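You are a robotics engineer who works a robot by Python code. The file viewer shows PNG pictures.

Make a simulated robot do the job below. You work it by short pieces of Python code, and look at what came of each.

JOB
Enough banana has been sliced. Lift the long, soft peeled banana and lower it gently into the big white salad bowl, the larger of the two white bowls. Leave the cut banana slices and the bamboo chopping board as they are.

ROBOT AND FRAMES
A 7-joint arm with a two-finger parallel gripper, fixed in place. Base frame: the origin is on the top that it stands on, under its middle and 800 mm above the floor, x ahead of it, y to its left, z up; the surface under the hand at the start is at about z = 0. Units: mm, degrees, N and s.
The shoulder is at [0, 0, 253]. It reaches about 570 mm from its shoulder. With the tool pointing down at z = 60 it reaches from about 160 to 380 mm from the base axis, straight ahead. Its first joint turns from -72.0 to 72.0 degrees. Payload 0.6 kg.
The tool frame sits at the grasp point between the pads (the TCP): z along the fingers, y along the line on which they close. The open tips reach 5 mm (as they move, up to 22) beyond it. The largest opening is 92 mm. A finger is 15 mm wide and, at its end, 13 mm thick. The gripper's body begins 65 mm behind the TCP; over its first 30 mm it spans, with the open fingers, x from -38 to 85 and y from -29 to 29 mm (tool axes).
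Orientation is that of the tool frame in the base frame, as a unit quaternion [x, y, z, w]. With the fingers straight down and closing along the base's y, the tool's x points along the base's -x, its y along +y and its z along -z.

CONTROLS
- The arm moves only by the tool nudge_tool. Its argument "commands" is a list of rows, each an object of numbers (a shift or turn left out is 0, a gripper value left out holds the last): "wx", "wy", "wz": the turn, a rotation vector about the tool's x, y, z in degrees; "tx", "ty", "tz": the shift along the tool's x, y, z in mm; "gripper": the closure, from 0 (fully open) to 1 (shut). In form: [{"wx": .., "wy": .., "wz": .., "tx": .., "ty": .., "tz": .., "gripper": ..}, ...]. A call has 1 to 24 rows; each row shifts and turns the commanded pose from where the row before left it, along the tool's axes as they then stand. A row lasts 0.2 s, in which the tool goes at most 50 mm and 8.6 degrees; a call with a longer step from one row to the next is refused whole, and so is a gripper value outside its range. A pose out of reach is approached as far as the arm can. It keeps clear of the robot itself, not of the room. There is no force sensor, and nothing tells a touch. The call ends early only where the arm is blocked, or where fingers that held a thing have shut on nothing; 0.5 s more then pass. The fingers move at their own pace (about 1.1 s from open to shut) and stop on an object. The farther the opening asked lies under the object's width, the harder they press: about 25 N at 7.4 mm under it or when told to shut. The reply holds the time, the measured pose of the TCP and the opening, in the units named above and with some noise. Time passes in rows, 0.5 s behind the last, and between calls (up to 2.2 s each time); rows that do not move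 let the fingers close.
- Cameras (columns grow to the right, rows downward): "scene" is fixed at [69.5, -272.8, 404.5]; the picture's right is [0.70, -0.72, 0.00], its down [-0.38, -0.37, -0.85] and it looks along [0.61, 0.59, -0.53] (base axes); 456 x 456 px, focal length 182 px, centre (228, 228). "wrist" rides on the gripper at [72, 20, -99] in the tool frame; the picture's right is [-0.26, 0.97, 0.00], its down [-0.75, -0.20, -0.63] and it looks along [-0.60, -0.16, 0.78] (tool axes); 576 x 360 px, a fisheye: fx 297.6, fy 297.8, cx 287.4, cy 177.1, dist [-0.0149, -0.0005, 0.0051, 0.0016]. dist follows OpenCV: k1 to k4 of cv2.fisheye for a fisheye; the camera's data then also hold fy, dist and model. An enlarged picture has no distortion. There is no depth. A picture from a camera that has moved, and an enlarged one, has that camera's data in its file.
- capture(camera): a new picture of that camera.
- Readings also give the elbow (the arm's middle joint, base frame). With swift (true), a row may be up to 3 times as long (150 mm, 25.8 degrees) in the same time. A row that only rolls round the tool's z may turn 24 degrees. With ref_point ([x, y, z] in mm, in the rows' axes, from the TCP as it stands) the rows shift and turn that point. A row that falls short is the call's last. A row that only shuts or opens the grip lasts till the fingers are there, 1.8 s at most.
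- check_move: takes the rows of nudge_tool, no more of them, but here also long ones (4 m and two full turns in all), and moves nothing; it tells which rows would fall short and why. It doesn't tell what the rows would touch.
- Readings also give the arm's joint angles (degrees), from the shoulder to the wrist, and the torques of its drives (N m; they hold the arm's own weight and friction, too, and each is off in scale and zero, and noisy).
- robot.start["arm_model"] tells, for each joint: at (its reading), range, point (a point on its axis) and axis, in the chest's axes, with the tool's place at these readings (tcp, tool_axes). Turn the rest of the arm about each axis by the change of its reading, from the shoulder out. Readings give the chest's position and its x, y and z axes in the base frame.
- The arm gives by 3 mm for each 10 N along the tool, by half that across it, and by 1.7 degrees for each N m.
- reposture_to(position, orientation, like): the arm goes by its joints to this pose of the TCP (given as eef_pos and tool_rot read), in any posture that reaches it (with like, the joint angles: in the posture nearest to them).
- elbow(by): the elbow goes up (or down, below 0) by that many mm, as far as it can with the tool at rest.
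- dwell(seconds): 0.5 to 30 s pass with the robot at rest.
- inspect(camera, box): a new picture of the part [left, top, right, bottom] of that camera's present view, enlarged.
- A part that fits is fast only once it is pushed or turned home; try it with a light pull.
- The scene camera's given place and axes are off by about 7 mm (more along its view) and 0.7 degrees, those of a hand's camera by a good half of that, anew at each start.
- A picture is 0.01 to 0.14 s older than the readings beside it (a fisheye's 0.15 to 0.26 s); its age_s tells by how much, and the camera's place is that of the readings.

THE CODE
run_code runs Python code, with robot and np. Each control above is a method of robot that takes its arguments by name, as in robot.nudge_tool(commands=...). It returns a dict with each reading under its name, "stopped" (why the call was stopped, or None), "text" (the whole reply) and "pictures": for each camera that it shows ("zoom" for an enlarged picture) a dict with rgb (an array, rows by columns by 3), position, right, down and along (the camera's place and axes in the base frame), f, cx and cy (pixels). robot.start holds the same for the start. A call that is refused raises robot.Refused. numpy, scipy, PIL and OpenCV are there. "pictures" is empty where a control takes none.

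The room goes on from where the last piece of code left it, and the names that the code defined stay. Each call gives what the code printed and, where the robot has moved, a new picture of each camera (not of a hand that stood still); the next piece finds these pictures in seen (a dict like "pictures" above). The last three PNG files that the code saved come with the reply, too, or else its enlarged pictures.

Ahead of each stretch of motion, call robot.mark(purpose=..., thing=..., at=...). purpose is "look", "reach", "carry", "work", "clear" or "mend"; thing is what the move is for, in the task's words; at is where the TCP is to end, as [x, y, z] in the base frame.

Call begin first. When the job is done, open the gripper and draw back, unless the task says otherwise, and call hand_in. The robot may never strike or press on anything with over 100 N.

Request:
begin()

```text
The code runs in /workdir/runs/start0.
time_s: 0.0
eef_pos: [247.2, 25.8, 290.5]
tool_rot: [0.0, 1.0, 0.0, 0.0]
opening: 92.1
joint angles: [-5.9, 12.0, 0.1, 72.5, -0.1, 95.5, 6.0]
joint torques: [0.12, -3.46, 0.04, -2.2, -0.02, 0.03, 0.0]
elbow: [61.4, 7.8, 435.2]
chest position: [0.5, 0.7, 252.6]
chest axes: [[1.0, 0.0004, 0.0], [-0.0004, 1.0, 0.0], [0.0, 0.0, 1.0]]
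at 0 s; pictures: scene, wrist
```

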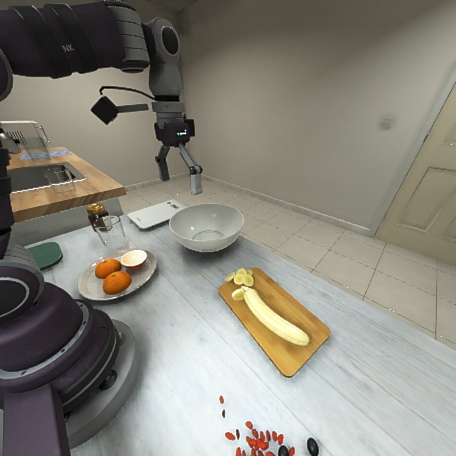

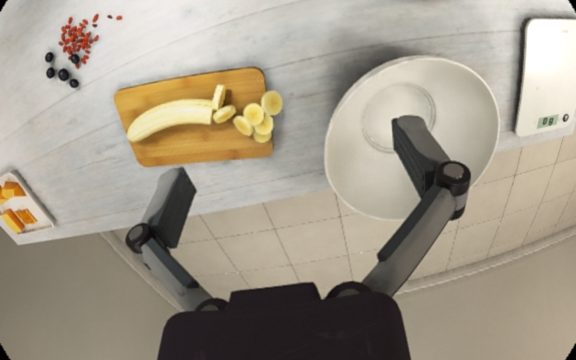

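```python
from PIL import Image
import cv2
print({k:v for k,v in robot.start.items() if k!='pictures'})
for k,p in robot.start['pictures'].items():
    print(k,{a:b for a,b in p.items() if a!='rgb'})
a=robot.inspect(camera='scene',box=[205,250,345,390])
b=robot.inspect(camera='wrist',box=[105,45,305,185])
c=robot.inspect(camera='scene',box=[155,180,255,280])
for z in (a,b,c):
    p=z['pictures']['zoom']; print(p['rgb'].shape,{a:b for a,b in p.items() if a!='rgb'})
```

```text
{'stopped': None, 'text': 'time_s: 0.0\neef_pos: [247.2, 25.8, 290.5]\ntool_rot: [0.0, 1.0, 0.0, 0.0]\nopening: 92.1\njoint angles: [-5.9, 12.0, 0.1, 72.5, -0.1, 95.5, 6.0]\njoint torques: [0.12, -3.46, 0.04, -2.2, -0.02, 0.03, 0.0]\nelbow: [61.4, 7.8, 435.2]\nchest position: [0.5, 0.7, 252.6]\nchest axes: [[1.0, 0.0004, 0.0], [-0.0004, 1.0, 0.0], [0.0, 0.0, 1.0]]', 'time_s': 0.0, 'eef_pos': [247.2, 25.8, 290.5], 'tool_rot': [0.0, 1.0, 0.0, 0.0], 'opening': 92.1, 'joint angles': [-5.9, 12.0, 0.1, 72.5, -0.1, 95.5, 6.0], 'joint torques': [0.12, -3.46, 0.04, -2.2, -0.02, 0.03, 0.0], 'elbow': [61.4, 7.8, 435.2], 'chest position': [0.5, 0.7, 252.6], 'chest axes': [[1.0, 0.0004, 0.0], [-0.0004, 1.0, 0.0], [0.0, 0.0, 1.0]], 'arm_model': {'at': [-5.9, 11.99, 0.06, 72.45, -0.11, 95.53, 6.04], 'range': [[-69.0, 69.0], [-84.0, 118.0], [-147.0, 147.0], [2.0, 147.0], [-84.0, 84.0], [-115.0, 115.0], [-172.0, 172.0]], 'point': [[0.0, 0.0, -103.0], [0.0, 0.0, 0.0], [11.8, 1.2, 55.8], [61.3, 6.4, 181.2], [200.6, 20.9, 217.5], [247.2, 25.8, 222.1], [247.2, 25.8, 164.1]], 'axis': [[0.0, 0.0, -1.0], [-0.1027, 0.9947, 0.0], [0.2067, 0.0213, 0.9782], [-0.1037, 0.9946, 0.0002], [0.0962, 0.0103, -0.9953], [-0.1057, 0.9944, 0.0], [0.0003, 0.0001, -1.0]], 'slides': [False, False, False, False, False, False, False], 'tcp':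 [247.2, 25.8, 38.1], 'tool_axes': [[-1.0, -0.0005, -0.0003], [-0.0005, 1.0, 0.0001], [0.0003, 0.0001, -1.0]]}}
scene {'position': array([  69.5, -272.8,  404.5]), 'right': array([ 0.6954, -0.7186,  0.    ]), 'down': array([-0.3792, -0.3669, -0.8495]), 'along': array([ 0.6105,  0.5907, -0.5276]), 'f': 181.7, 'cx': 228.0, 'cy': 228.0, 'age_s': 0.074}
wrist {'position': array([176.6,  46.6, 390.3]), 'right': array([ 2.598e-01,  9.657e-01, -4.000e-04]), 'down': array([ 0.754 , -0.2026,  0.6249]), 'along': array([ 0.6033, -0.1626, -0.7807]), 'f': 297.6, 'cx': 287.4, 'cy': 177.1, 'fy': 297.8, 'dist': array([-0.0149, -0.0005,  0.0051,  0.0016]), 'model': 'fisheye', 'age_s': 0.212}
(456, 456, 3) {'position': array([  69.5, -272.8,  404.5]), 'right': array([ 0.6954, -0.7186,  0.    ]), 'down': array([-0.3792, -0.3669, -0.8495]), 'along': array([ 0.6105,  0.5907, -0.5276]), 'f': 591.9, 'cx': 74.9, 'cy': -71.7, 'age_s': 0.074}
(576, 576, 3) {'position': array([176.6,  46.6, 390.3]), 'right': array([ 2.598e-01,  9.657e-01, -4.000e-04]), 'down': array([ 0.754 , -0.2026,  0.6249]), 'along': array([ 0.6033, -0.1626, -0.7807]), 'f': 688.0, 'cx': 532.2, 'cy': 469.8, 'age_s': 0.212}
(456, 456, 3) {'position': array([  69.5, -272.8,  404.5]), 'right': array([ 0.6954, -0.7186,  0.    ]), 'down': array([-0.3792, -0.3669, -0.8495]), 'along': array([ 0.6105,  0.5907, -0.5276]), 'f': 828.7, 'cx': 332.9, 'cy': 218.9, 'age_s': 0.074}
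at 0 s; pictures: 002_zoom.png, 003_zoom.png, 004_zoom.png
```

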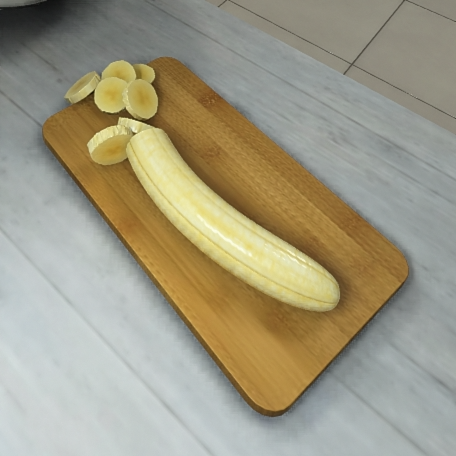

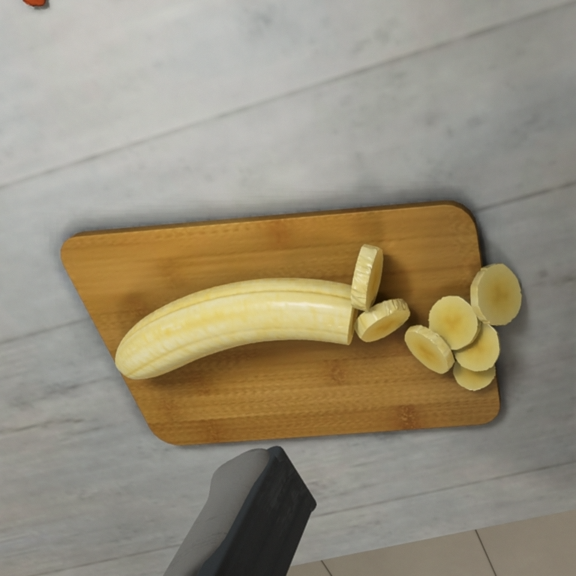

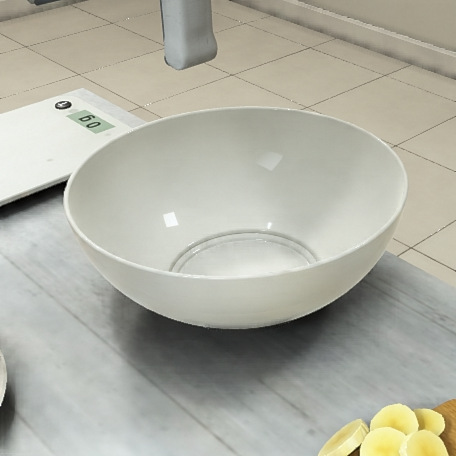

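```python
ZA=a['pictures']['zoom'];ZB=b['pictures']['zoom'];ZC=c['pictures']['zoom']
S0=robot.start['pictures']['scene'];W0=robot.start['pictures']['wrist']
def ray(p,u,v):
    if p.get('model')=='fisheye':
        K=np.array([[p['f'],0,p['cx']],[0,p['fy'],p['cy']],[0,0,1.]])
        x,y=cv2.fisheye.undistortPoints(np.array([[[u,v]]],float),K,np.array(p['dist']))[0,0]
    else:
        x=(u-p['cx'])/p['f'];y=(v-p['cy'])/p.get('fy',p['f'])
    d=p['right']*x+p['down']*y+p['along']
    return np.array(p['position']),d/np.linalg.norm(d)
def onz(p,u,v,z):
    o,d=ray(p,u,v);return o+d*(z-o[2])/d[2]
def tri(*obs):
    A=np.zeros((3,3));B=np.zeros(3);rs=[ray(*o) for o in obs]
    for o,d in rs:
        M=np.eye(3)-np.outer(d,d);A+=M;B+=M@o
    X=np.linalg.solve(A,B)
    return X.round(1),[round(float(np.linalg.norm(np.cross(X-o,d))),1) for o,d in rs]
def proj(p,X):
    X=np.atleast_2d(X)-p['position']
    C=np.stack([X@p['right'],X@p['down'],X@p['along']],1)
    if p.get('model')=='fisheye':
        r=np.hypot(C[:,0],C[:,1]);th=np.arctan2(r,C[:,2]);k=p['dist']
        td=th*(1+k[0]*th**2+k[1]*th**4+k[2]*th**6+k[3]*th**8)
        return np.stack([p['cx']+p['f']*td*C[:,0]/r,p['cy']+p['fy']*td*C[:,1]/r],1)
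    return np.stack([p['cx']+p['f']*C[:,0]/C[:,2],p['cy']+p['f']*C[:,1]/C[:,2]],1)
np.set_printoptions(suppress=True,precision=1)
print('board corners')
for s,w in [((268,412),(64,241)),((406,268),(168,442)),((170,58),(494,420)),((44,124),(465,207)),((208,99),(407,414)),((209,152),(337,372)),((143,98),(430,350)),((112,95),(454,321))]:
    print(tri((ZA,*s),(ZB,*w)), onz(ZA,*s,10),onz(ZB,*w,10))
print('banana')
print(tri((ZA,337,300),(ZB,118,364)))
print(tri((ZA,140,134),(ZB,352,310)))
for u,v in [(116,360),(135,353),(170,331),(210,317),(250,310),(300,310),(351,314),(250,278),(250,344),(200,291),(215,352)]:
    print((u,v),onz(ZB,u,v,28))
d=robot.inspect(camera='wrist',box=[315,40,515,240]);ZD=d['pictures']['zoom']
```

```text
board corners
(array([ 246.5, -254. ,   -4.8]), [0.3, 0.3]) [ 239.8 -254.6   10. ] [ 244.2 -242.9   10. ]
(array([ 390.4, -282.1,   -9.2]), [1.8, 1.8]) [ 373.3 -281.3   10. ] [ 382.1 -267.6   10. ]
(array([430.4, -49.1,  -0.1]), [1.1, 1.1]) [422.8 -54.6  10. ] [422.6 -46.2  10. ]
(array([288.6, -22.1,   5.1]), [2.5, 2.5]) [288.5 -25.5  10. ] [284.8 -20.4  10. ]
(array([ 409.6, -104.5,    2.3]), [1.8, 1.8]) [ 405.2 -107.7   10. ] [ 403.  -100.7   10. ]
(array([ 365.5, -135.6,    2. ]), [0.2, 0.2]) [ 359.9 -138.4   10. ] [ 361.4 -131.8   10. ]
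(array([362. , -68.7,  13.9]), [1.8, 1.8]) [367.1 -66.7  10. ] [361.9 -69.2  10. ]
(array([346.5, -47.7,  14.3]), [1.2, 1.2]) [351.  -45.2  10. ] [347.1 -48.3  10. ]
banana
(array([ 317.9, -257.4,   16.7]), [0.2, 0.2])
(array([319.2, -97.9,  30.2]), [2.5, 2.5])
(116, 360) [ 310.7 -247.5   28. ]
(135, 353) [ 309.5 -233.6   28. ]
(170, 331) [ 302.3 -205.2   28. ]
(210, 317) [ 300.4 -178.    28. ]
(250, 310) [ 302.5 -153.7   28. ]
(300, 310) [ 309.9 -126.2   28. ]
(351, 314) [319.7 -99.2  28. ]
(250, 278) [ 285.3 -144.    28. ]
(250, 344) [ 321.9 -164.6   28. ]
(200, 291) [ 284.9 -174.8   28. ]
(215, 352) [ 321.3 -187.4   28. ]
at 0 s; pictures: 005_zoom.png
```

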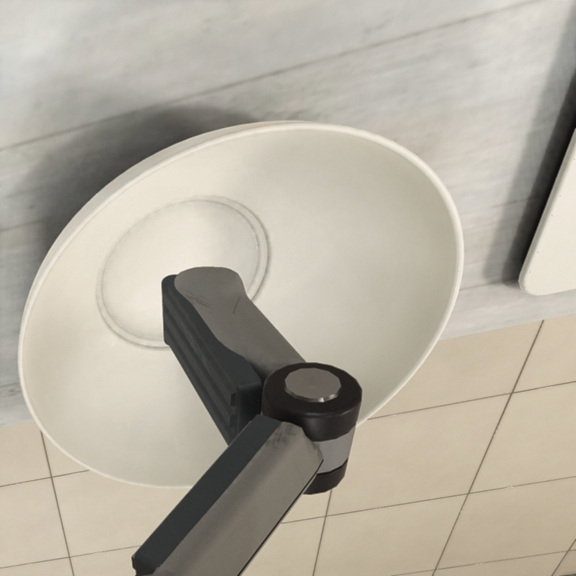

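```python
from scipy.optimize import least_squares
rimC=[(64,200),(72,172),(100,147),(150,123),(200,110),(250,106),(300,111),(350,124),(390,148),(407,182),(398,212),(370,240),(320,265),(270,275),(220,279),(170,274),(120,261),(80,234)]
rimD=[(18,362),(28,297),(60,240),(110,192),(170,150),(230,128),(295,121),(360,131),(420,164),(455,210),(464,260),(455,310),(425,360),(390,400),(130,486),(80,474),(40,438),(22,400)]
def fitc(sets,x0):
    def res(x):
        r=[]
        for p,pts in sets:
            for u,v in pts:
                X=onz(p,u,v,x[2]);r.append(np.hypot(X[0]-x[0],X[1]-x[1])-x[3])
        return r
    s=least_squares(res,x0);return s.x,np.abs(s.fun).mean()
print(fitc([(ZC,rimC),(ZD,rimD)],[370,130,80,100]))
flC=[(170,268),(185,249),(215,234),(250,229),(285,234),(310,250),(318,261)]
flD=[(96,290),(106,250),(135,217),(170,200),(205,195),(240,203),(265,227),(271,255),(264,282),(140,347),(110,330)]
print(fitc([(ZC,flC),(ZD,flD)],[370,130,10,50]))
```

```text
(array([406.9, 154.3, 104.9, 125.4]), np.float64(2.280155036566275))
(array([406.2, 155.8,  19.6,  60.9]), np.float64(2.0641031074676572))
at 0 s; pictures: none, as the robot has not moved
```

```python
from scipy.spatial.transform import Rotation as Rot, Slerp
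def ori(az,tilt,roll=0):
    # tool x toward azimuth az, fingers lean toward az by tilt; roll about the horizontal az axis
    R0=np.array([[1,0,0],[0,-1,0],[0,0,-1.]])
    return Rot.from_euler('z',az,degrees=True)*Rot.from_euler('x',roll,degrees=True)*Rot.from_euler('y',-tilt,degrees=True)*Rot.from_matrix(R0)
def rows_from(p0,R0,poses,grips=None):
    rows=[];p=np.array(p0,float);R=R0
    for i,(q,Q) in enumerate(poses):
        t=R.inv().apply(np.array(q)-p);w=(R.inv()*Q).as_rotvec(degrees=True)
        r=dict(tx=float(t[0]),ty=float(t[1]),tz=float(t[2]),wx=float(w[0]),wy=float(w[1]),wz=float(w[2]))
        if grips is not None and grips[i] is not None: r['gripper']=float(grips[i])
        rows.append(r);p=np.array(q,float);R=Q
    return rows
def line(p0,R0,p1,R1,n,ease=True):
    s=np.arange(1,n+1)/n
    if ease: s=0.5*s+0.5*(3*s**2-2*s**3)
    sl=Slerp([0,1],Rot.concatenate([R0,R1]))
    return [(np.array(p0)+(np.array(p1)-np.array(p0))*k,sl(min(k,1))) for k in s]
P=np.array([247.2,25.8,290.5]);R=Rot.from_quat([0,1,0,0])
print(ori(-90,20).as_matrix().round(2).tolist())
for tilt in (18,22,26):
  for azb in (-20,0):
    poses=[([303,-160,130],ori(-93,tilt)),([303,-168,34],ori(-93,tilt)),([303,-160,160],ori(-93,tilt)),([395,150,165],ori(azb,tilt)),([400,155,45],ori(azb,tilt))]
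    r=robot.check_move(commands=rows_from(P,R,poses))
    print(tilt,azb,r['text'])
```

```text
[[0.0, -1.0, 0.0], [-0.94, -0.0, -0.34], [0.34, -0.0, -0.94]]
18 -20 would fall short: row 4, 5 (row 4: the arm is stretched; short by 19.0 mm and 4.0 degrees; no clear posture reaches the last pose from here; it does with the tool turned by [6.0, -13.0, 3.0] degrees about the base axes)
18 0 every row is in reach
22 -20 every row is in reach
22 0 every row is in reach
26 -20 every row is in reach
26 0 every row is in reach
at 0 s; pictures: scene, wrist
```

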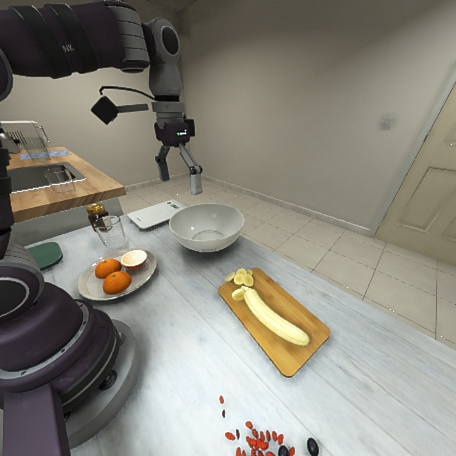

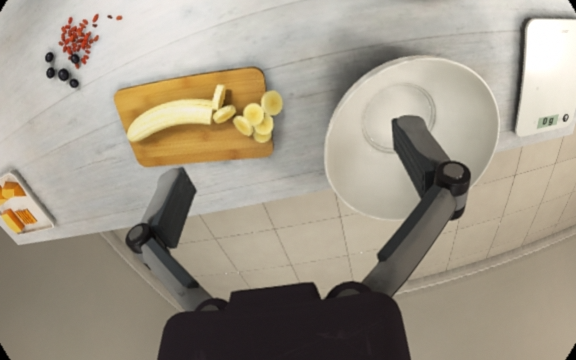

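```python
G=0.0
def go(poses,grips=None,show=True):
    global P,R,last
    rows=rows_from(P,R,poses,grips)
    ck=robot.check_move(commands=rows)
    if 'every row is in reach' not in ck['text']:
        print('NOT MOVED',ck['text']);return None
    last=robot.nudge_tool(commands=rows)
    P,R=np.array(poses[-1][0],float),poses[-1][1]
    if show: print(last['text'],'\nstopped',last['stopped'],'\ncmd',P,R.as_quat().round(4).tolist())
    return last
R1=ori(-94,20);Pg=np.array([303,-166,34.]);P1=Pg-100*R1.apply([0,0,1])
poses=line(P,R,P1,R1,15)
print(max(np.linalg.norm([r['wx'],r['wy'],r['wz']]) for r in rows_from(P,R,poses)))
robot.mark(purpose='reach',thing='peeled banana',at=Pg.tolist())
r1=go(poses,[None]*8+[0.3]*7)
if r1:
    W1=robot.capture(camera='wrist')['pictures']['wrist']
    ZE=robot.inspect(camera='wrist',box=[120,20,440,340])['pictures']['zoom']
    ZF=robot.inspect(camera='scene',box=[195,220,345,370])['pictures']['zoom']
```

```text
7.314404235226495
time_s: 3.5
eef_pos: [305.3, -132.4, 130.4]
tool_rot: [-0.672, 0.72, -0.119, -0.127]
opening: 64.1
joint angles: [-13.9, 53.8, -57.4, 74.5, -42.2, 52.2, -74.3]
joint torques: [-0.32, -4.34, -1.97, -1.45, 0.33, 0.02, -0.05]
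elbow: [158.9, 20.2, 357.4]
joints allow a turn about the tool's z of: [320.0, -120.0]
chest position: [0.5, 0.7, 252.6]
chest axes: [[1.0, 0.0, 0.0], [0.0, 1.0, 0.0], [0.0, 0.0, 1.0]] 
stopped None 
cmd [ 305.4 -131.9  128. ] [-0.6716, 0.7202, -0.1184, -0.127]
at 4 s; pictures: scene, wrist, 016_zoom.png, 017_zoom.png
```

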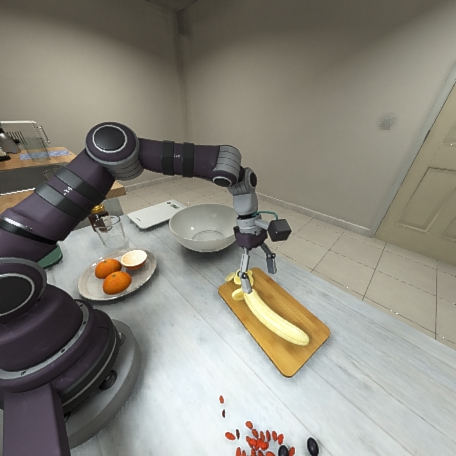

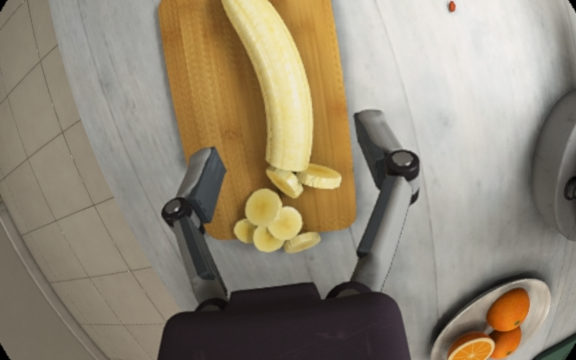

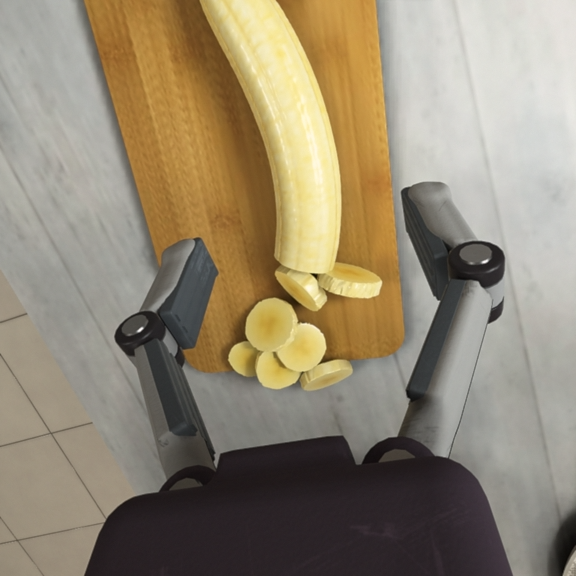

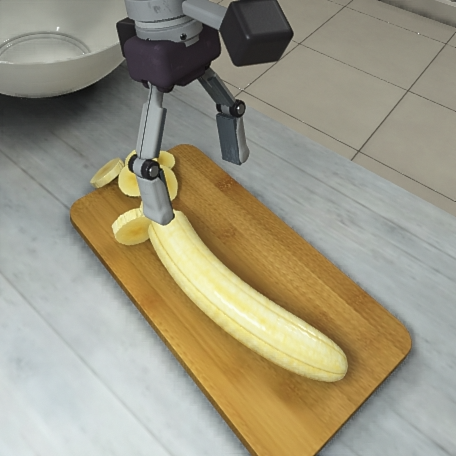

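```python
zz=robot.inspect(camera='wrist',box=[130,0,390,260]);ZG=zz['pictures']['zoom'];print(zz['text'])
print({a:b for a,b in ZG.items() if a!='rgb'})
def ortho(p,z,x0=220,x1=460,y0=-310,y1=10,s=2.5):
    xs=np.arange(x0,x1,1/s);ys=np.arange(y1,y0,-1/s)
    X,Y=np.meshgrid(xs,ys);uv=proj(p,np.stack([X.ravel(),Y.ravel(),np.full(X.size,z)],1)).astype(np.float32)
    return cv2.remap(np.ascontiguousarray(p['rgb']),uv[:,0].reshape(X.shape),uv[:,1].reshape(X.shape),cv2.INTER_CUBIC)
Image.fromarray(np.hstack([ortho(p,8) for p in (ZB,ZG,ZA)])).save('ortho.png')
Image.fromarray(ZG['rgb']).resize((1152,1152),Image.LANCZOS).save('zg.png')
Image.fromarray(ZB['rgb']).resize((1152,1152),Image.LANCZOS).save('zb.png')
```

```text
1.75 times; it has an f, cx and cy of its own
{'position': array([ 283.6, -164.1,  247.6]), 'right': array([-0.9,  0.3, -0.1]), 'down': array([0.3, 0.9, 0.3]), 'along': array([ 0.2,  0.3, -0.9]), 'f': 522.2, 'cx': 358.8, 'cy': 406.3, 'age_s': 0.217}
at 4 s; pictures: ortho.png, zg.png, zb.png
```

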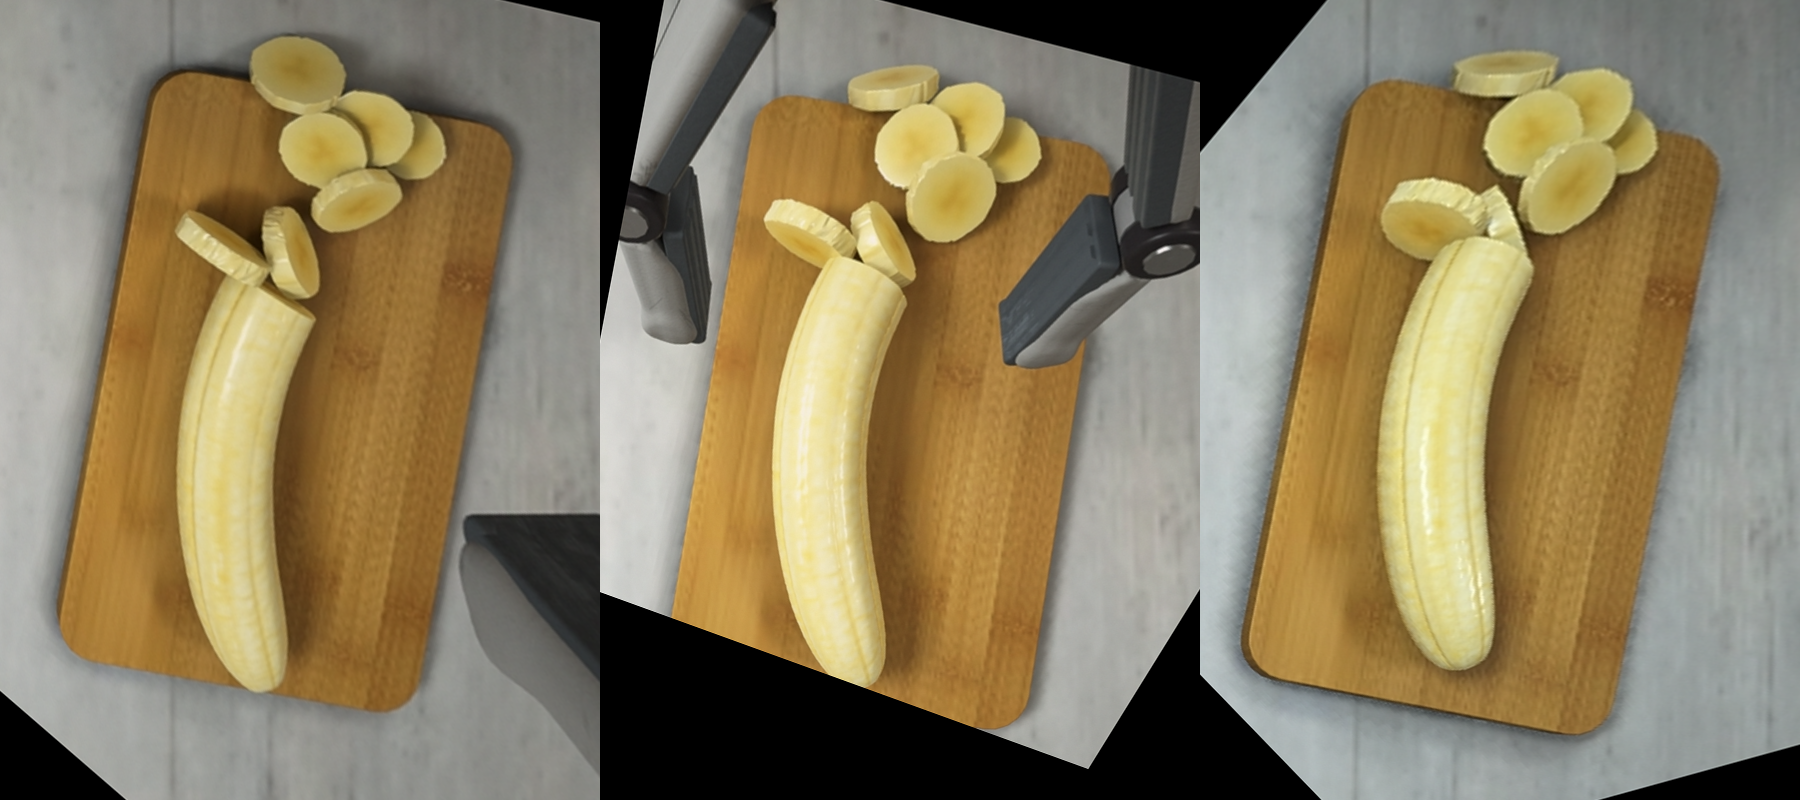

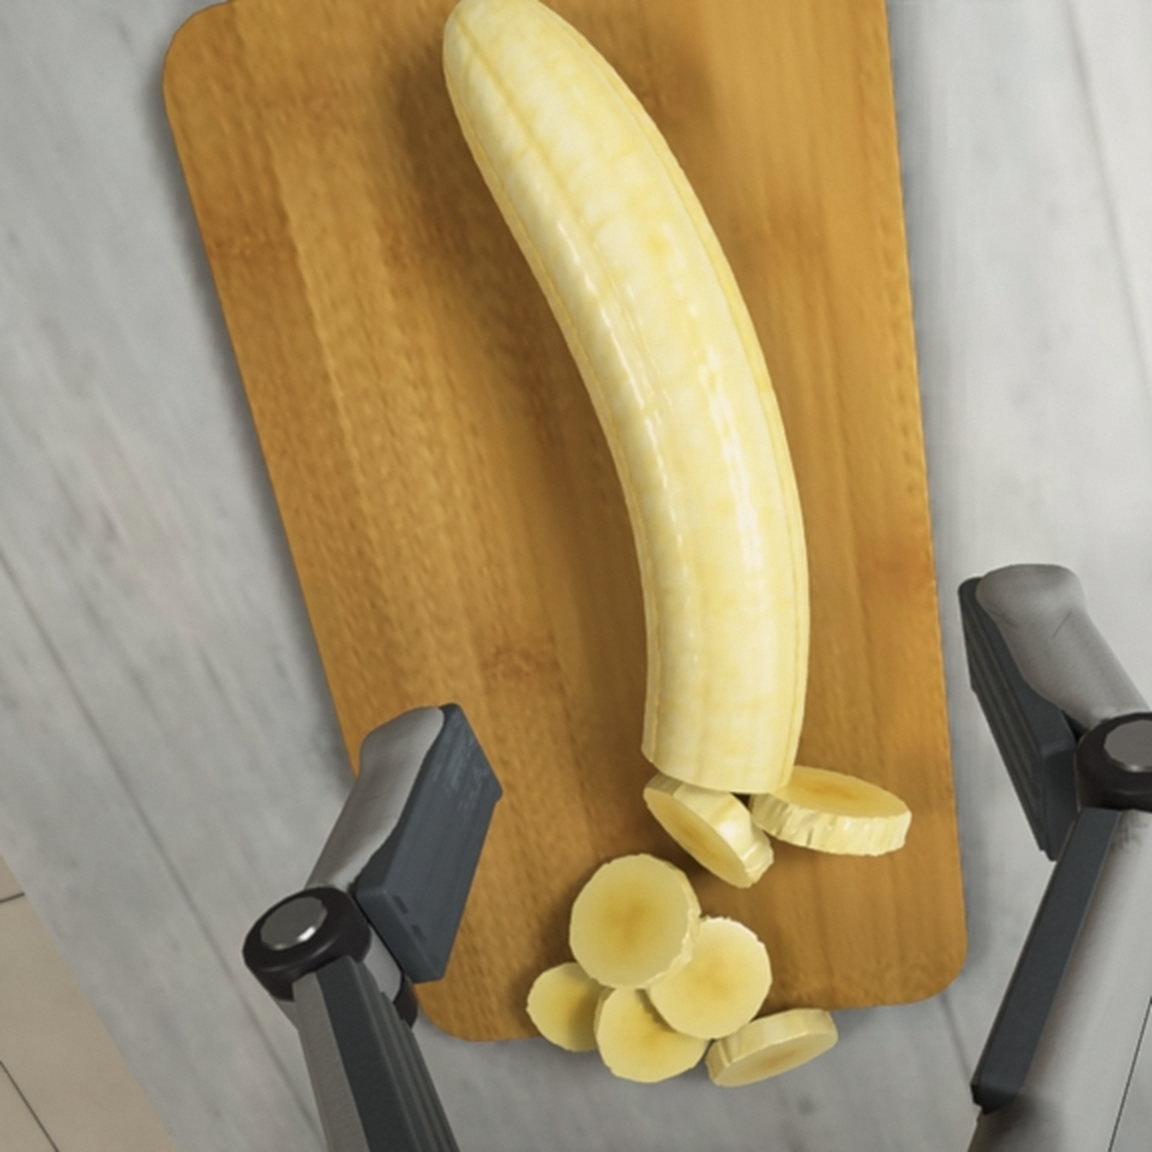

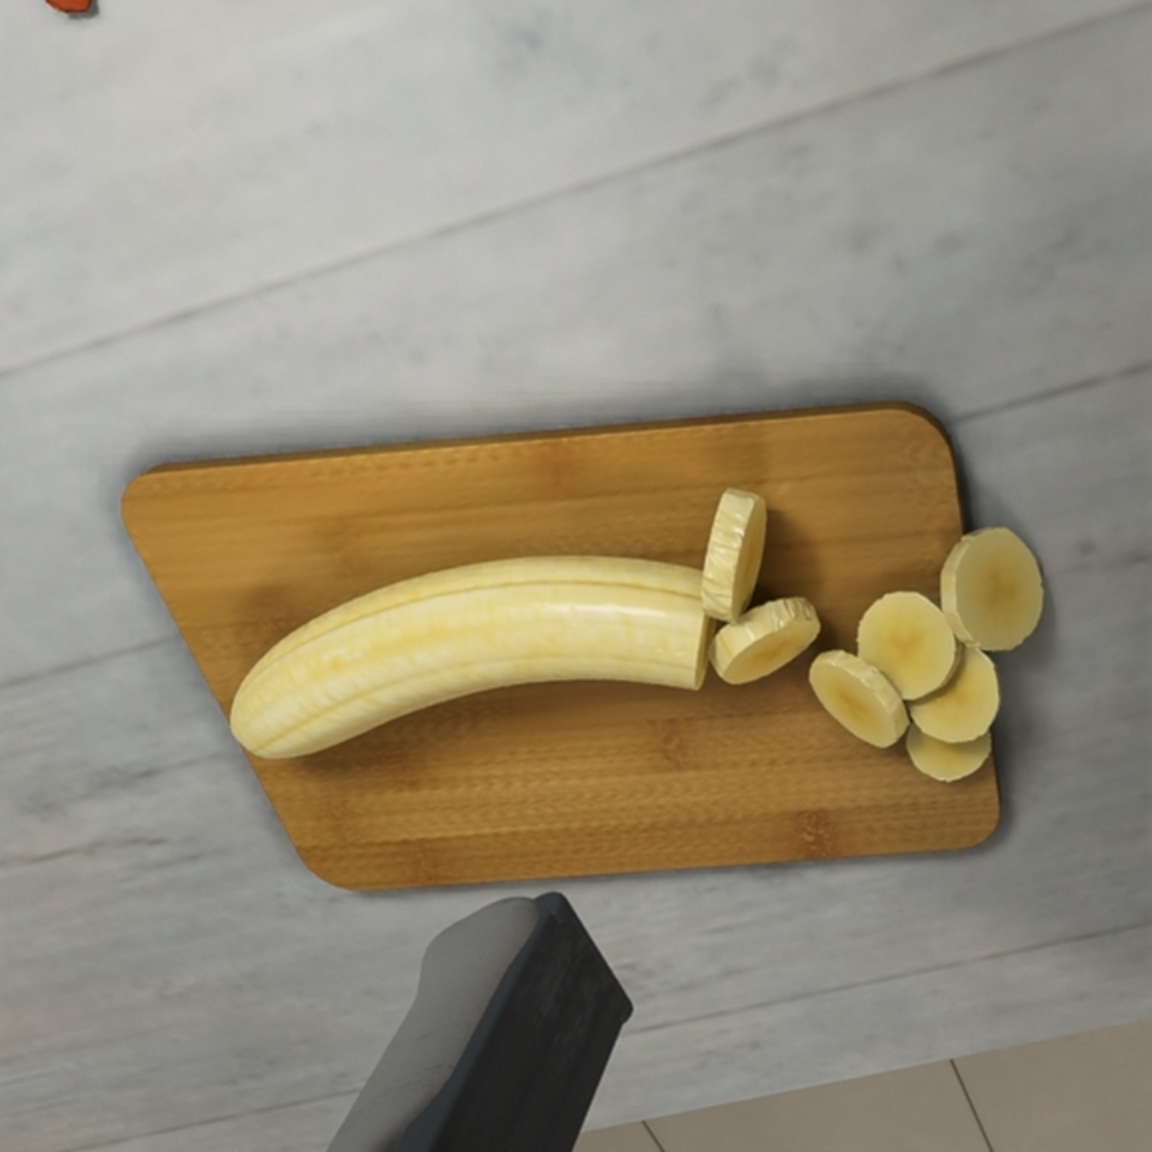

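```python
np.set_printoptions(suppress=True,precision=2)
def hp(im):
    g=cv2.cvtColor(im,cv2.COLOR_RGB2GRAY).astype(np.float32)
    return cv2.GaussianBlur(g,(0,0),1.2)-cv2.GaussianBlur(g,(0,0),10)
s=2.5;x0=220;y1=10
O=[ortho(p,8) for p in (ZB,ZG,ZA)];H=[hp(o) for o in O]
def o2w(u,v,z): return np.array([x0+u/s,y1-v/s,z])
def match(i,j,u,v,h=24,sr=36):
    T=H[i][v-h:v+h+1,u-h:u+h+1];u0=max(u-h-sr,0);v0=max(v-h-sr,0)
    I=H[j][v0:v+h+sr+1,u0:u+h+sr+1]
    m=cv2.matchTemplate(I,T,cv2.TM_CCOEFF_NORMED);_,mx,_,l=cv2.minMaxLoc(m)
    return (u0+l[0]+h,v0+l[1]+h),mx
for (u,v) in [(360,377),(135,360),(405,632),(415,715),(168,108),(492,155),(120,540),(380,500),(330,690)]:
    print((u,v),match(1,0,u,v),match(1,2,u,v))
ZH=robot.inspect(camera='scene',box=[205,330,331,456])['pictures']['zoom']
ZI=robot.inspect(camera='wrist',box=[380,0,520,140])['pictures']['zoom']
Image.fromarray(np.hstack([cv2.resize(W0['rgb'][0:120,30:150],(720,720),interpolation=cv2.INTER_CUBIC),cv2.resize(ZH['rgb'],(720,720),interpolation=cv2.INTER_CUBIC),cv2.resize(ZI['rgb'],(720,720),interpolation=cv2.INTER_CUBIC)])).save('berries.png')
Image.fromarray(np.clip(np.hstack([hp(ortho(p,0,x0=130,x1=520,y0=-330,y1=100,s=1.6)) for p in (W0,W1,ZA)])*10+128,0,255).astype(np.uint8)).save('hp.png')
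```

```text
(360, 377) ((357, 360), 0.9769222736358643) ((357, 375), 0.9277569055557251)
(135, 360) ((164, 388), 0.45984402298927307) ((163, 396), 0.4257904291152954)
(405, 632) ((397, 616), 0.9804447889328003) ((392, 636), 0.950619637966156)
(415, 715) ((395, 701), 0.5154030323028564) ((389, 733), 0.5356966257095337)
(168, 108) ((187, 110), 0.5580572485923767) ((160, 95), 0.5351753234863281)
(492, 155) ((496, 126), 0.5317323803901672) ((492, 146), 0.574459969997406)
(120, 540) ((114, 520), 0.9508558511734009) ((106, 535), 0.9240681529045105)
(380, 500) ((375, 484), 0.9711596369743347) ((372, 502), 0.9441614151000977)
(330, 690) ((310, 711), 0.40099820494651794) ((327, 704), 0.7345268130302429)
at 4 s; pictures: hp.png
```

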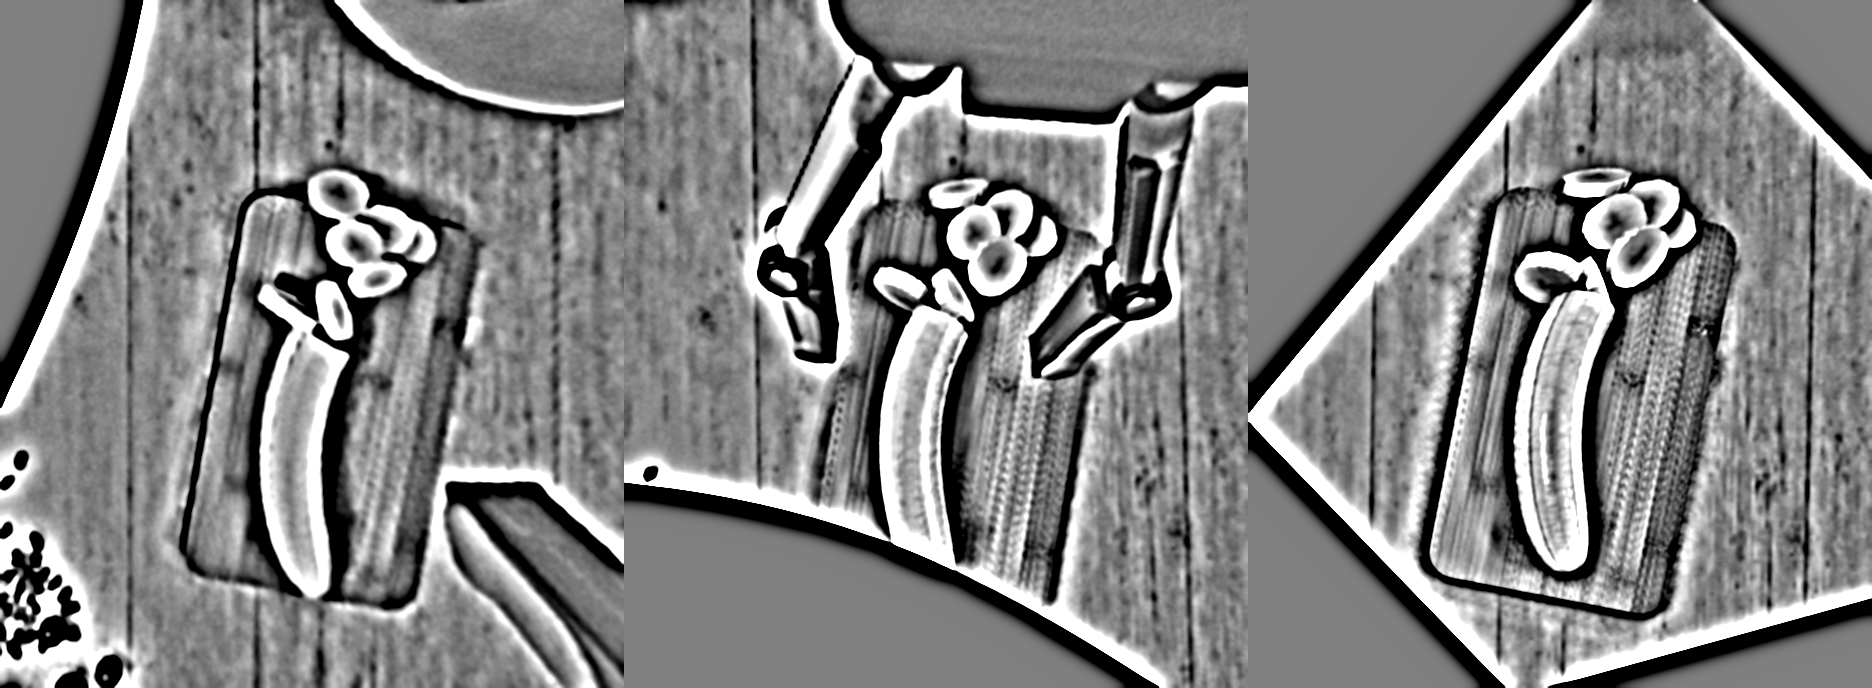

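```python
tracks=[] # (kind,[(viewkey,pic,uv)])
for (u,v) in [(360,377),(405,632),(120,540),(380,500),(410,450),(350,580),(370,670),(135,450),(340,320),(115,585)]:
    tr=[('w1',ZG,proj(ZG,o2w(u,v,8))[0])]
    for j,k,p in ((0,'w0',ZB),(2,'s',ZA)):
        l,m=match(1,j,u,v,h=18,sr=26)
        if m>0.88: tr.append((k,p,proj(p,o2w(*l,8))[0]))
        print((u,v),k,l,round(m,2))
    if len(tr)>1: tracks.append(('b',tr))
def t2w(u,v): return np.array([130+u/1.6,100-v/1.6,0])
def tt(k,p,u,v): return (k,p,proj(p,t2w(u,v))[0])
tracks+=[('t',[tt('w0',W0,329,145),tt('w1',W1,329,161),tt('s',ZA,332,149)]),
('t',[tt('w0',W0,79,299),tt('w1',W1,82,316)]),
('t',[tt('w0',W0,593,428),tt('w1',W1,592,438),tt('s',ZA,590,436)]),
('f',[tt('w0',W0,21,460),tt('w1',W1,27,473),('s',S0,np.array([221.5,399.5]))])]
def corr(p,dt,dw,db=np.zeros(3),dwb=np.zeros(3)):
    M=np.stack([p['right'],p['down'],p['along']],1);q=dict(p)
    q['position']=p['position']+M@dt+db
    M2=Rot.from_rotvec(dwb,degrees=True).as_matrix()@M@Rot.from_rotvec(dw,degrees=True).as_matrix()
    q['right'],q['down'],q['along']=M2.T;return q
def cam(x,k,p):
    if k=='s': return corr(p,x[6:9],x[9:12])
    if k=='w': return corr(p,x[0:3],x[3:6])
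    i=13+6*int(k[1]);return corr(p,x[0:3],x[3:6],x[i:i+3],x[i+3:i+6])
def tri2(rs):
    A=np.zeros((3,3));B=np.zeros(3)
    for o,d in rs:
        M=np.eye(3)-np.outer(d,d);A+=M;B+=M@o
    return np.linalg.solve(A,B)
def res(x):
    r=list(x[0:3]/2.5)+list(x[3:6]/0.3)+list(x[6:9]/[4,4,7])+list(x[9:12]/0.5)+[(x[12]-9)/10]
    for i in range(13,25,6): r+=list(x[i:i+3]/0.5)+list(x[i+3:i+6]/0.1)
    for kind,tr in tracks:
        if kind=='f':
            rs=[ray(cam(x,k,p),*uv) for k,p,uv in tr];X=tri2(rs)
            for o,d in rs: r+=list(np.cross(X-o,d)/0.8)
        else:
            Xs=np.array([onz(cam(x,k,p),*uv,x[12] if kind=='b' else 0) for k,p,uv in tr])
            r+=list(((Xs-Xs.mean(0))[:,:2]/(0.4 if kind=='b' else 0.6)).ravel())
    for k,p,pts in (('s',ZC,rimC),('w0',ZD,rimD)):
        q=cam(x,k,p)
        for u,v in pts:
            X=onz(q,u,v,x[27]);r.append((np.hypot(X[0]-x[25],X[1]-x[26])-x[28])/2)
    return np.array(r)
xi=np.zeros(29);xi[12]=8;xi[25:]=[407,154,105,125]
sol=least_squares(res,xi,loss='soft_l1');X_=sol.x
sd=np.sqrt(np.diag(np.linalg.inv(sol.jac.T@sol.jac)))
print(X_,sd,np.sqrt((sol.fun**2).mean()),sep='\n')
Image.fromarray(np.hstack([ortho(cam(X_,k,p),X_[12]+17,x0=260,x1=370,y0=-270,y1=-70,s=5) for k,p in (('w0',ZB),('w1',ZG),('s',ZA))])).save('ortho.png')
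print(fitc([(cam(X_,'s',ZC),flC),(cam(X_,'w0',ZD),flD)],[370,130,10,50]))
```

```text
(360, 377) w0 (357, 360) 0.98
(360, 377) s (357, 375) 0.94
(405, 632) w0 (397, 616) 0.98
(405, 632) s (392, 636) 0.97
(120, 540) w0 (114, 520) 0.99
(120, 540) s (106, 535) 0.98
(380, 500) w0 (375, 484) 0.98
(380, 500) s (372, 502) 0.96
(410, 450) w0 (406, 434) 0.98
(410, 450) s (405, 451) 0.96
(350, 580) w0 (343, 563) 0.99
(350, 580) s (338, 582) 0.97
(370, 670) w0 (362, 653) 0.97
(370, 670) s (355, 674) 0.96
(135, 450) w0 (131, 429) 0.96
(135, 450) s (124, 444) 0.97
(340, 320) w0 (339, 303) 0.55
(340, 320) s (333, 346) 0.51
(115, 585) w0 (109, 564) 0.92
(115, 585) s (99, 581) 0.9
[ -0.11   4.82  -3.38  -0.04  -0.04   0.05   1.1   -3.04   5.58  -0.28
  -0.26  -0.85   8.03   0.03  -0.08  -0.1   -0.06   0.09   0.13  -0.07
   0.07   0.23   0.11   0.01  -0.52 410.57 157.13 101.47 126.19]
[1.35 1.28 2.18 0.19 0.19 0.25 2.29 2.25 3.27 0.2  0.27 0.26 1.1  0.5
 0.51 0.51 0.12 0.15 0.19 0.5  0.51 0.56 0.17 0.1  0.23 2.18 1.73 1.86
 0.93]
0.8836052491746677
(array([409.98, 157.67,  16.09,  60.96]), np.float64(0.6926358725200864))
at 4 s; pictures: ortho.png
```

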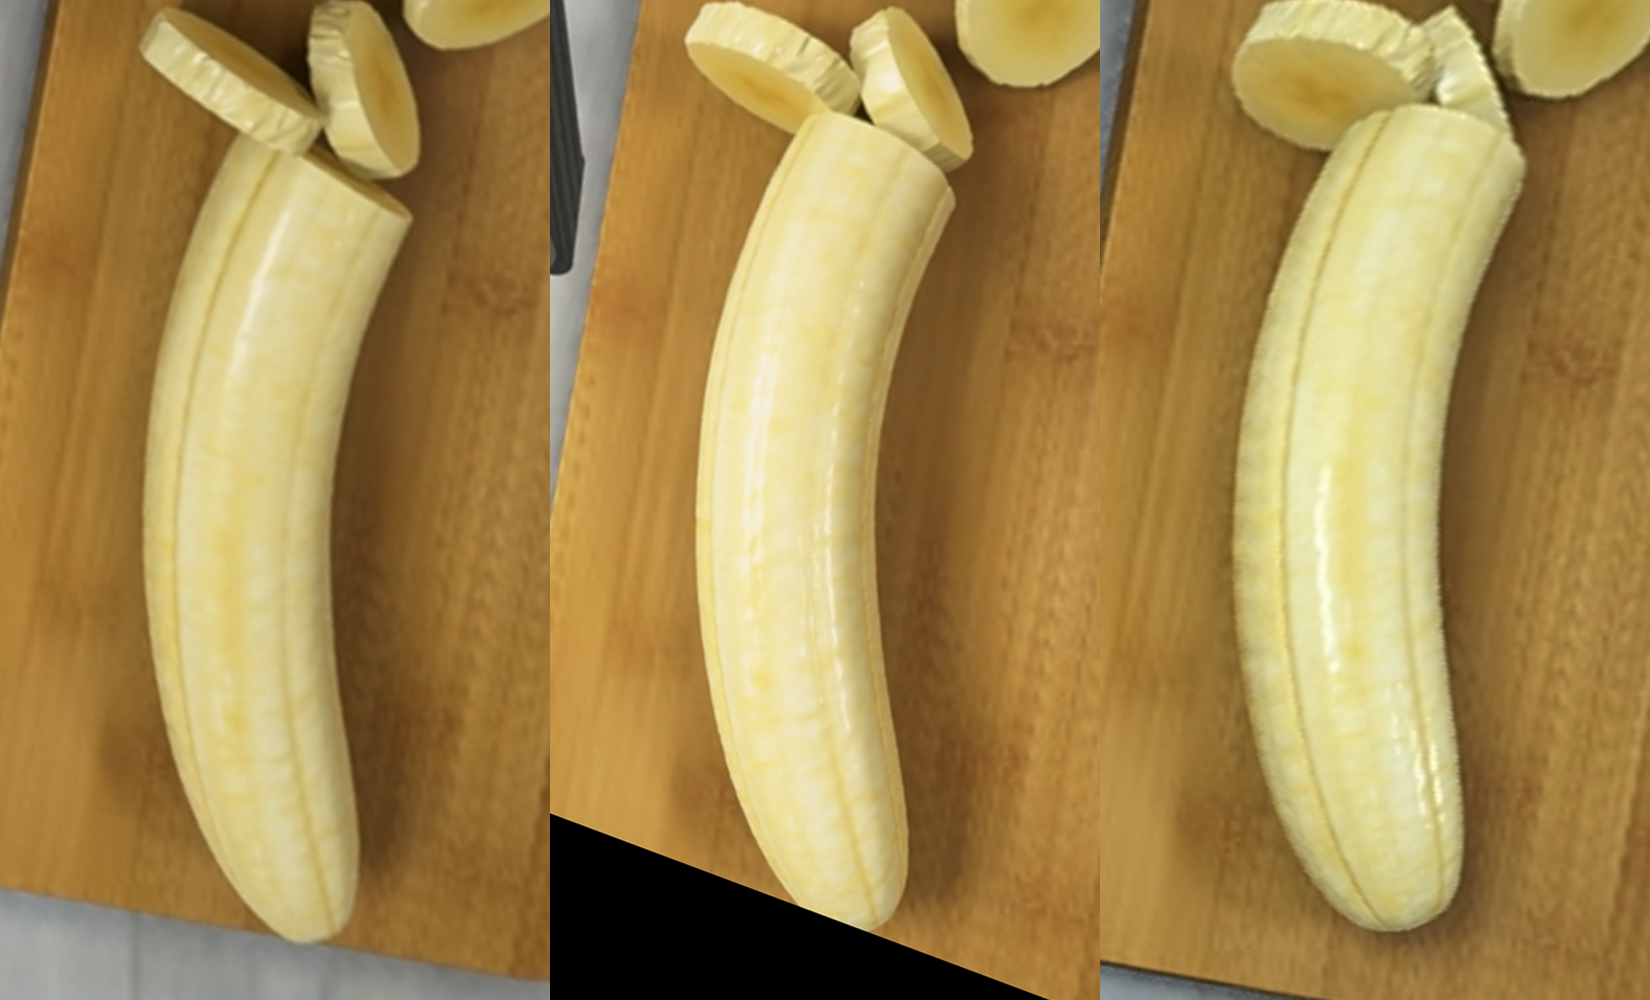

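```python
Pm=np.array(r1['eef_pos']);Rm=Rot.from_quat(r1['tool_rot'])
for q in (ZG,cam(X_,'w',ZG)):
    for (u,v),yy in (((458,704),-32),((502,795),-32),((441,978),-32),((960,583),32),((970,685),32)):
        o,d=ray(q,u/2,v/2);o=Rm.inv().apply(o-Pm);d=Rm.inv().apply(d)
        print((u,v),o+d*(yy-o[1])/d[1])
    print()
for i in range(3):
    c_=robot.capture(camera='wrist');print(c_['text'][:100],c_['pictures']['wrist']['position'])
Rg=ori(-91,20);Pg=np.array([307.3,-168.5,34.5])
poses=[(Pg,Rg),(Pg+[-2,-5,30],Rg),([320,-150,130],Rg),([365,-20,160],ori(-55,20)),([395,120,155],ori(-10,20)),([405,157,130],ori(0,20)),([405,157,45],ori(0,20))]
print(robot.check_move(commands=rows_from(P,R,poses))['text'])
```

```text
(458, 704) [  8.91 -32.    15.96]
(502, 795) [ -6.12 -32.    15.42]
(441, 978) [ -3.56 -32.   -20.59]
(960, 583) [13.38 32.    7.84]
(970, 685) [-2.84 32.   11.76]

(458, 704) [  8.13 -32.     8.81]
(502, 795) [ -6.69 -32.     8.23]
(441, 978) [ -4.16 -32.   -27.29]
(960, 583) [ 8.77 32.    7.62]
(970, 685) [-8.41 32.   11.92]

taken [ 283.6 -164.1  247.6]
taken [ 283.6 -164.1  247.6]
taken [ 283.6 -164.1  247.6]
every row is in reach
at 4 s; pictures: scene, wrist
```

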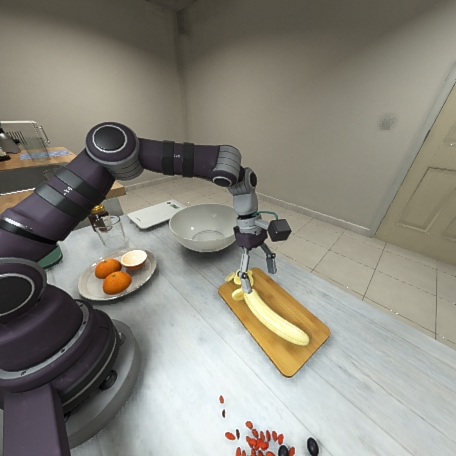

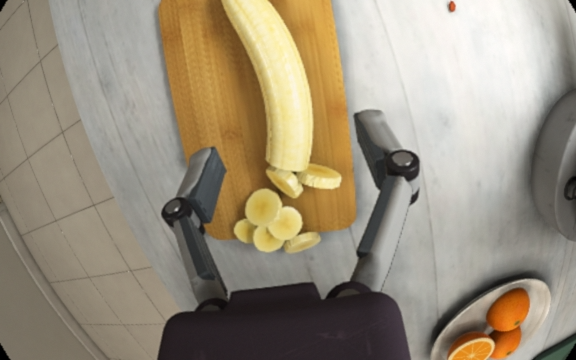

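```python
P0=np.array([247.2,25.8,290.5]);R0=Rot.from_quat([0,1,0,0])
for f in (lambda p:p, lambda p:cam(X_,'w',p)):
    for q,(u,v),yy in ((ZB,(279,446.5),-46),(ZB,(316.5,504),-46),(ZD,(163,277),46),(ZD,(164,340),46)):
        o,d=ray(f(q),u,v);o=R0.inv().apply(o-P0);d=R0.inv().apply(d)
        print((u,v),o+d*(yy-o[1])/d[1])
# finger tips from scene + wrist at the present pose
for s_,w_ in (((241,164),(458/2,704/2)),((223,160),(502/2,795/2)),((240,108),(296/2,920/2)),((150,170),(1135/2,748/2))):
    Xp,e=tri((cam(X_,'s',ZF),*s_),(cam(X_,'w1',ZG),*w_));print(Rm.inv().apply(Xp-Pm),e)
```

```text
(279, 446.5) [  7.59 -46.     4.98]
(316.5, 504) [ -7.99 -46.     5.51]
(163, 277) [13.39 46.   -4.12]
(164, 340) [-1.28 46.   -3.05]
(279, 446.5) [  6.63 -46.    -1.71]
(316.5, 504) [ -8.78 -46.    -1.22]
(163, 277) [10.33 46.   -7.44]
(164, 340) [-4.76 46.   -6.29]
[  5.41 -36.63  17.01] [1.8, 1.8]
[-12.61 -38.33  20.12] [2.0, 2.0]
[  3.7  -48.48 -20.76] [0.8, 0.8]
[  5.06  41.61 -23.63] [1.1, 1.1]
at 4 s; pictures: none, as the robot has not moved
```

```python
Rg=ori(-91,20);Pg=np.array([307.3,-169,32.5])
robot.mark(purpose='reach',thing='peeled banana',at=Pg.tolist())
r2=go(line(P,R,Pg,Rg,8))
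W2=robot.capture(camera='wrist')['pictures']['wrist']
Z2=robot.inspect(camera='wrist',box=[150,0,440,290])['pictures']['zoom']
S2=robot.inspect(camera='scene',box=[220,255,320,355])['pictures']['zoom']
```

```text
time_s: 5.6
eef_pos: [307.0, -169.3, 33.8]
tool_rot: [-0.691, 0.702, -0.121, -0.121]
opening: 64.1
joint angles: [-4.3, 72.3, -52.9, 70.9, -37.6, 34.0, -79.1]
joint torques: [0.32, -4.92, -2.01, -1.23, 0.31, -0.01, -0.05]
elbow: [187.5, -1.5, 296.9]
joints allow a turn about the tool's z of: [330.0, -130.0]
chest position: [0.5, 0.7, 252.6]
chest axes: [[1.0, 0.0, 0.0], [0.0, 1.0, 0.0], [0.0, 0.0, 1.0]] 
stopped None 
cmd [ 307.3 -169.    32.5] [-0.6903, 0.7024, -0.1217, -0.1239]
at 6 s; pictures: scene, wrist, 030_zoom.png, 031_zoom.png
```

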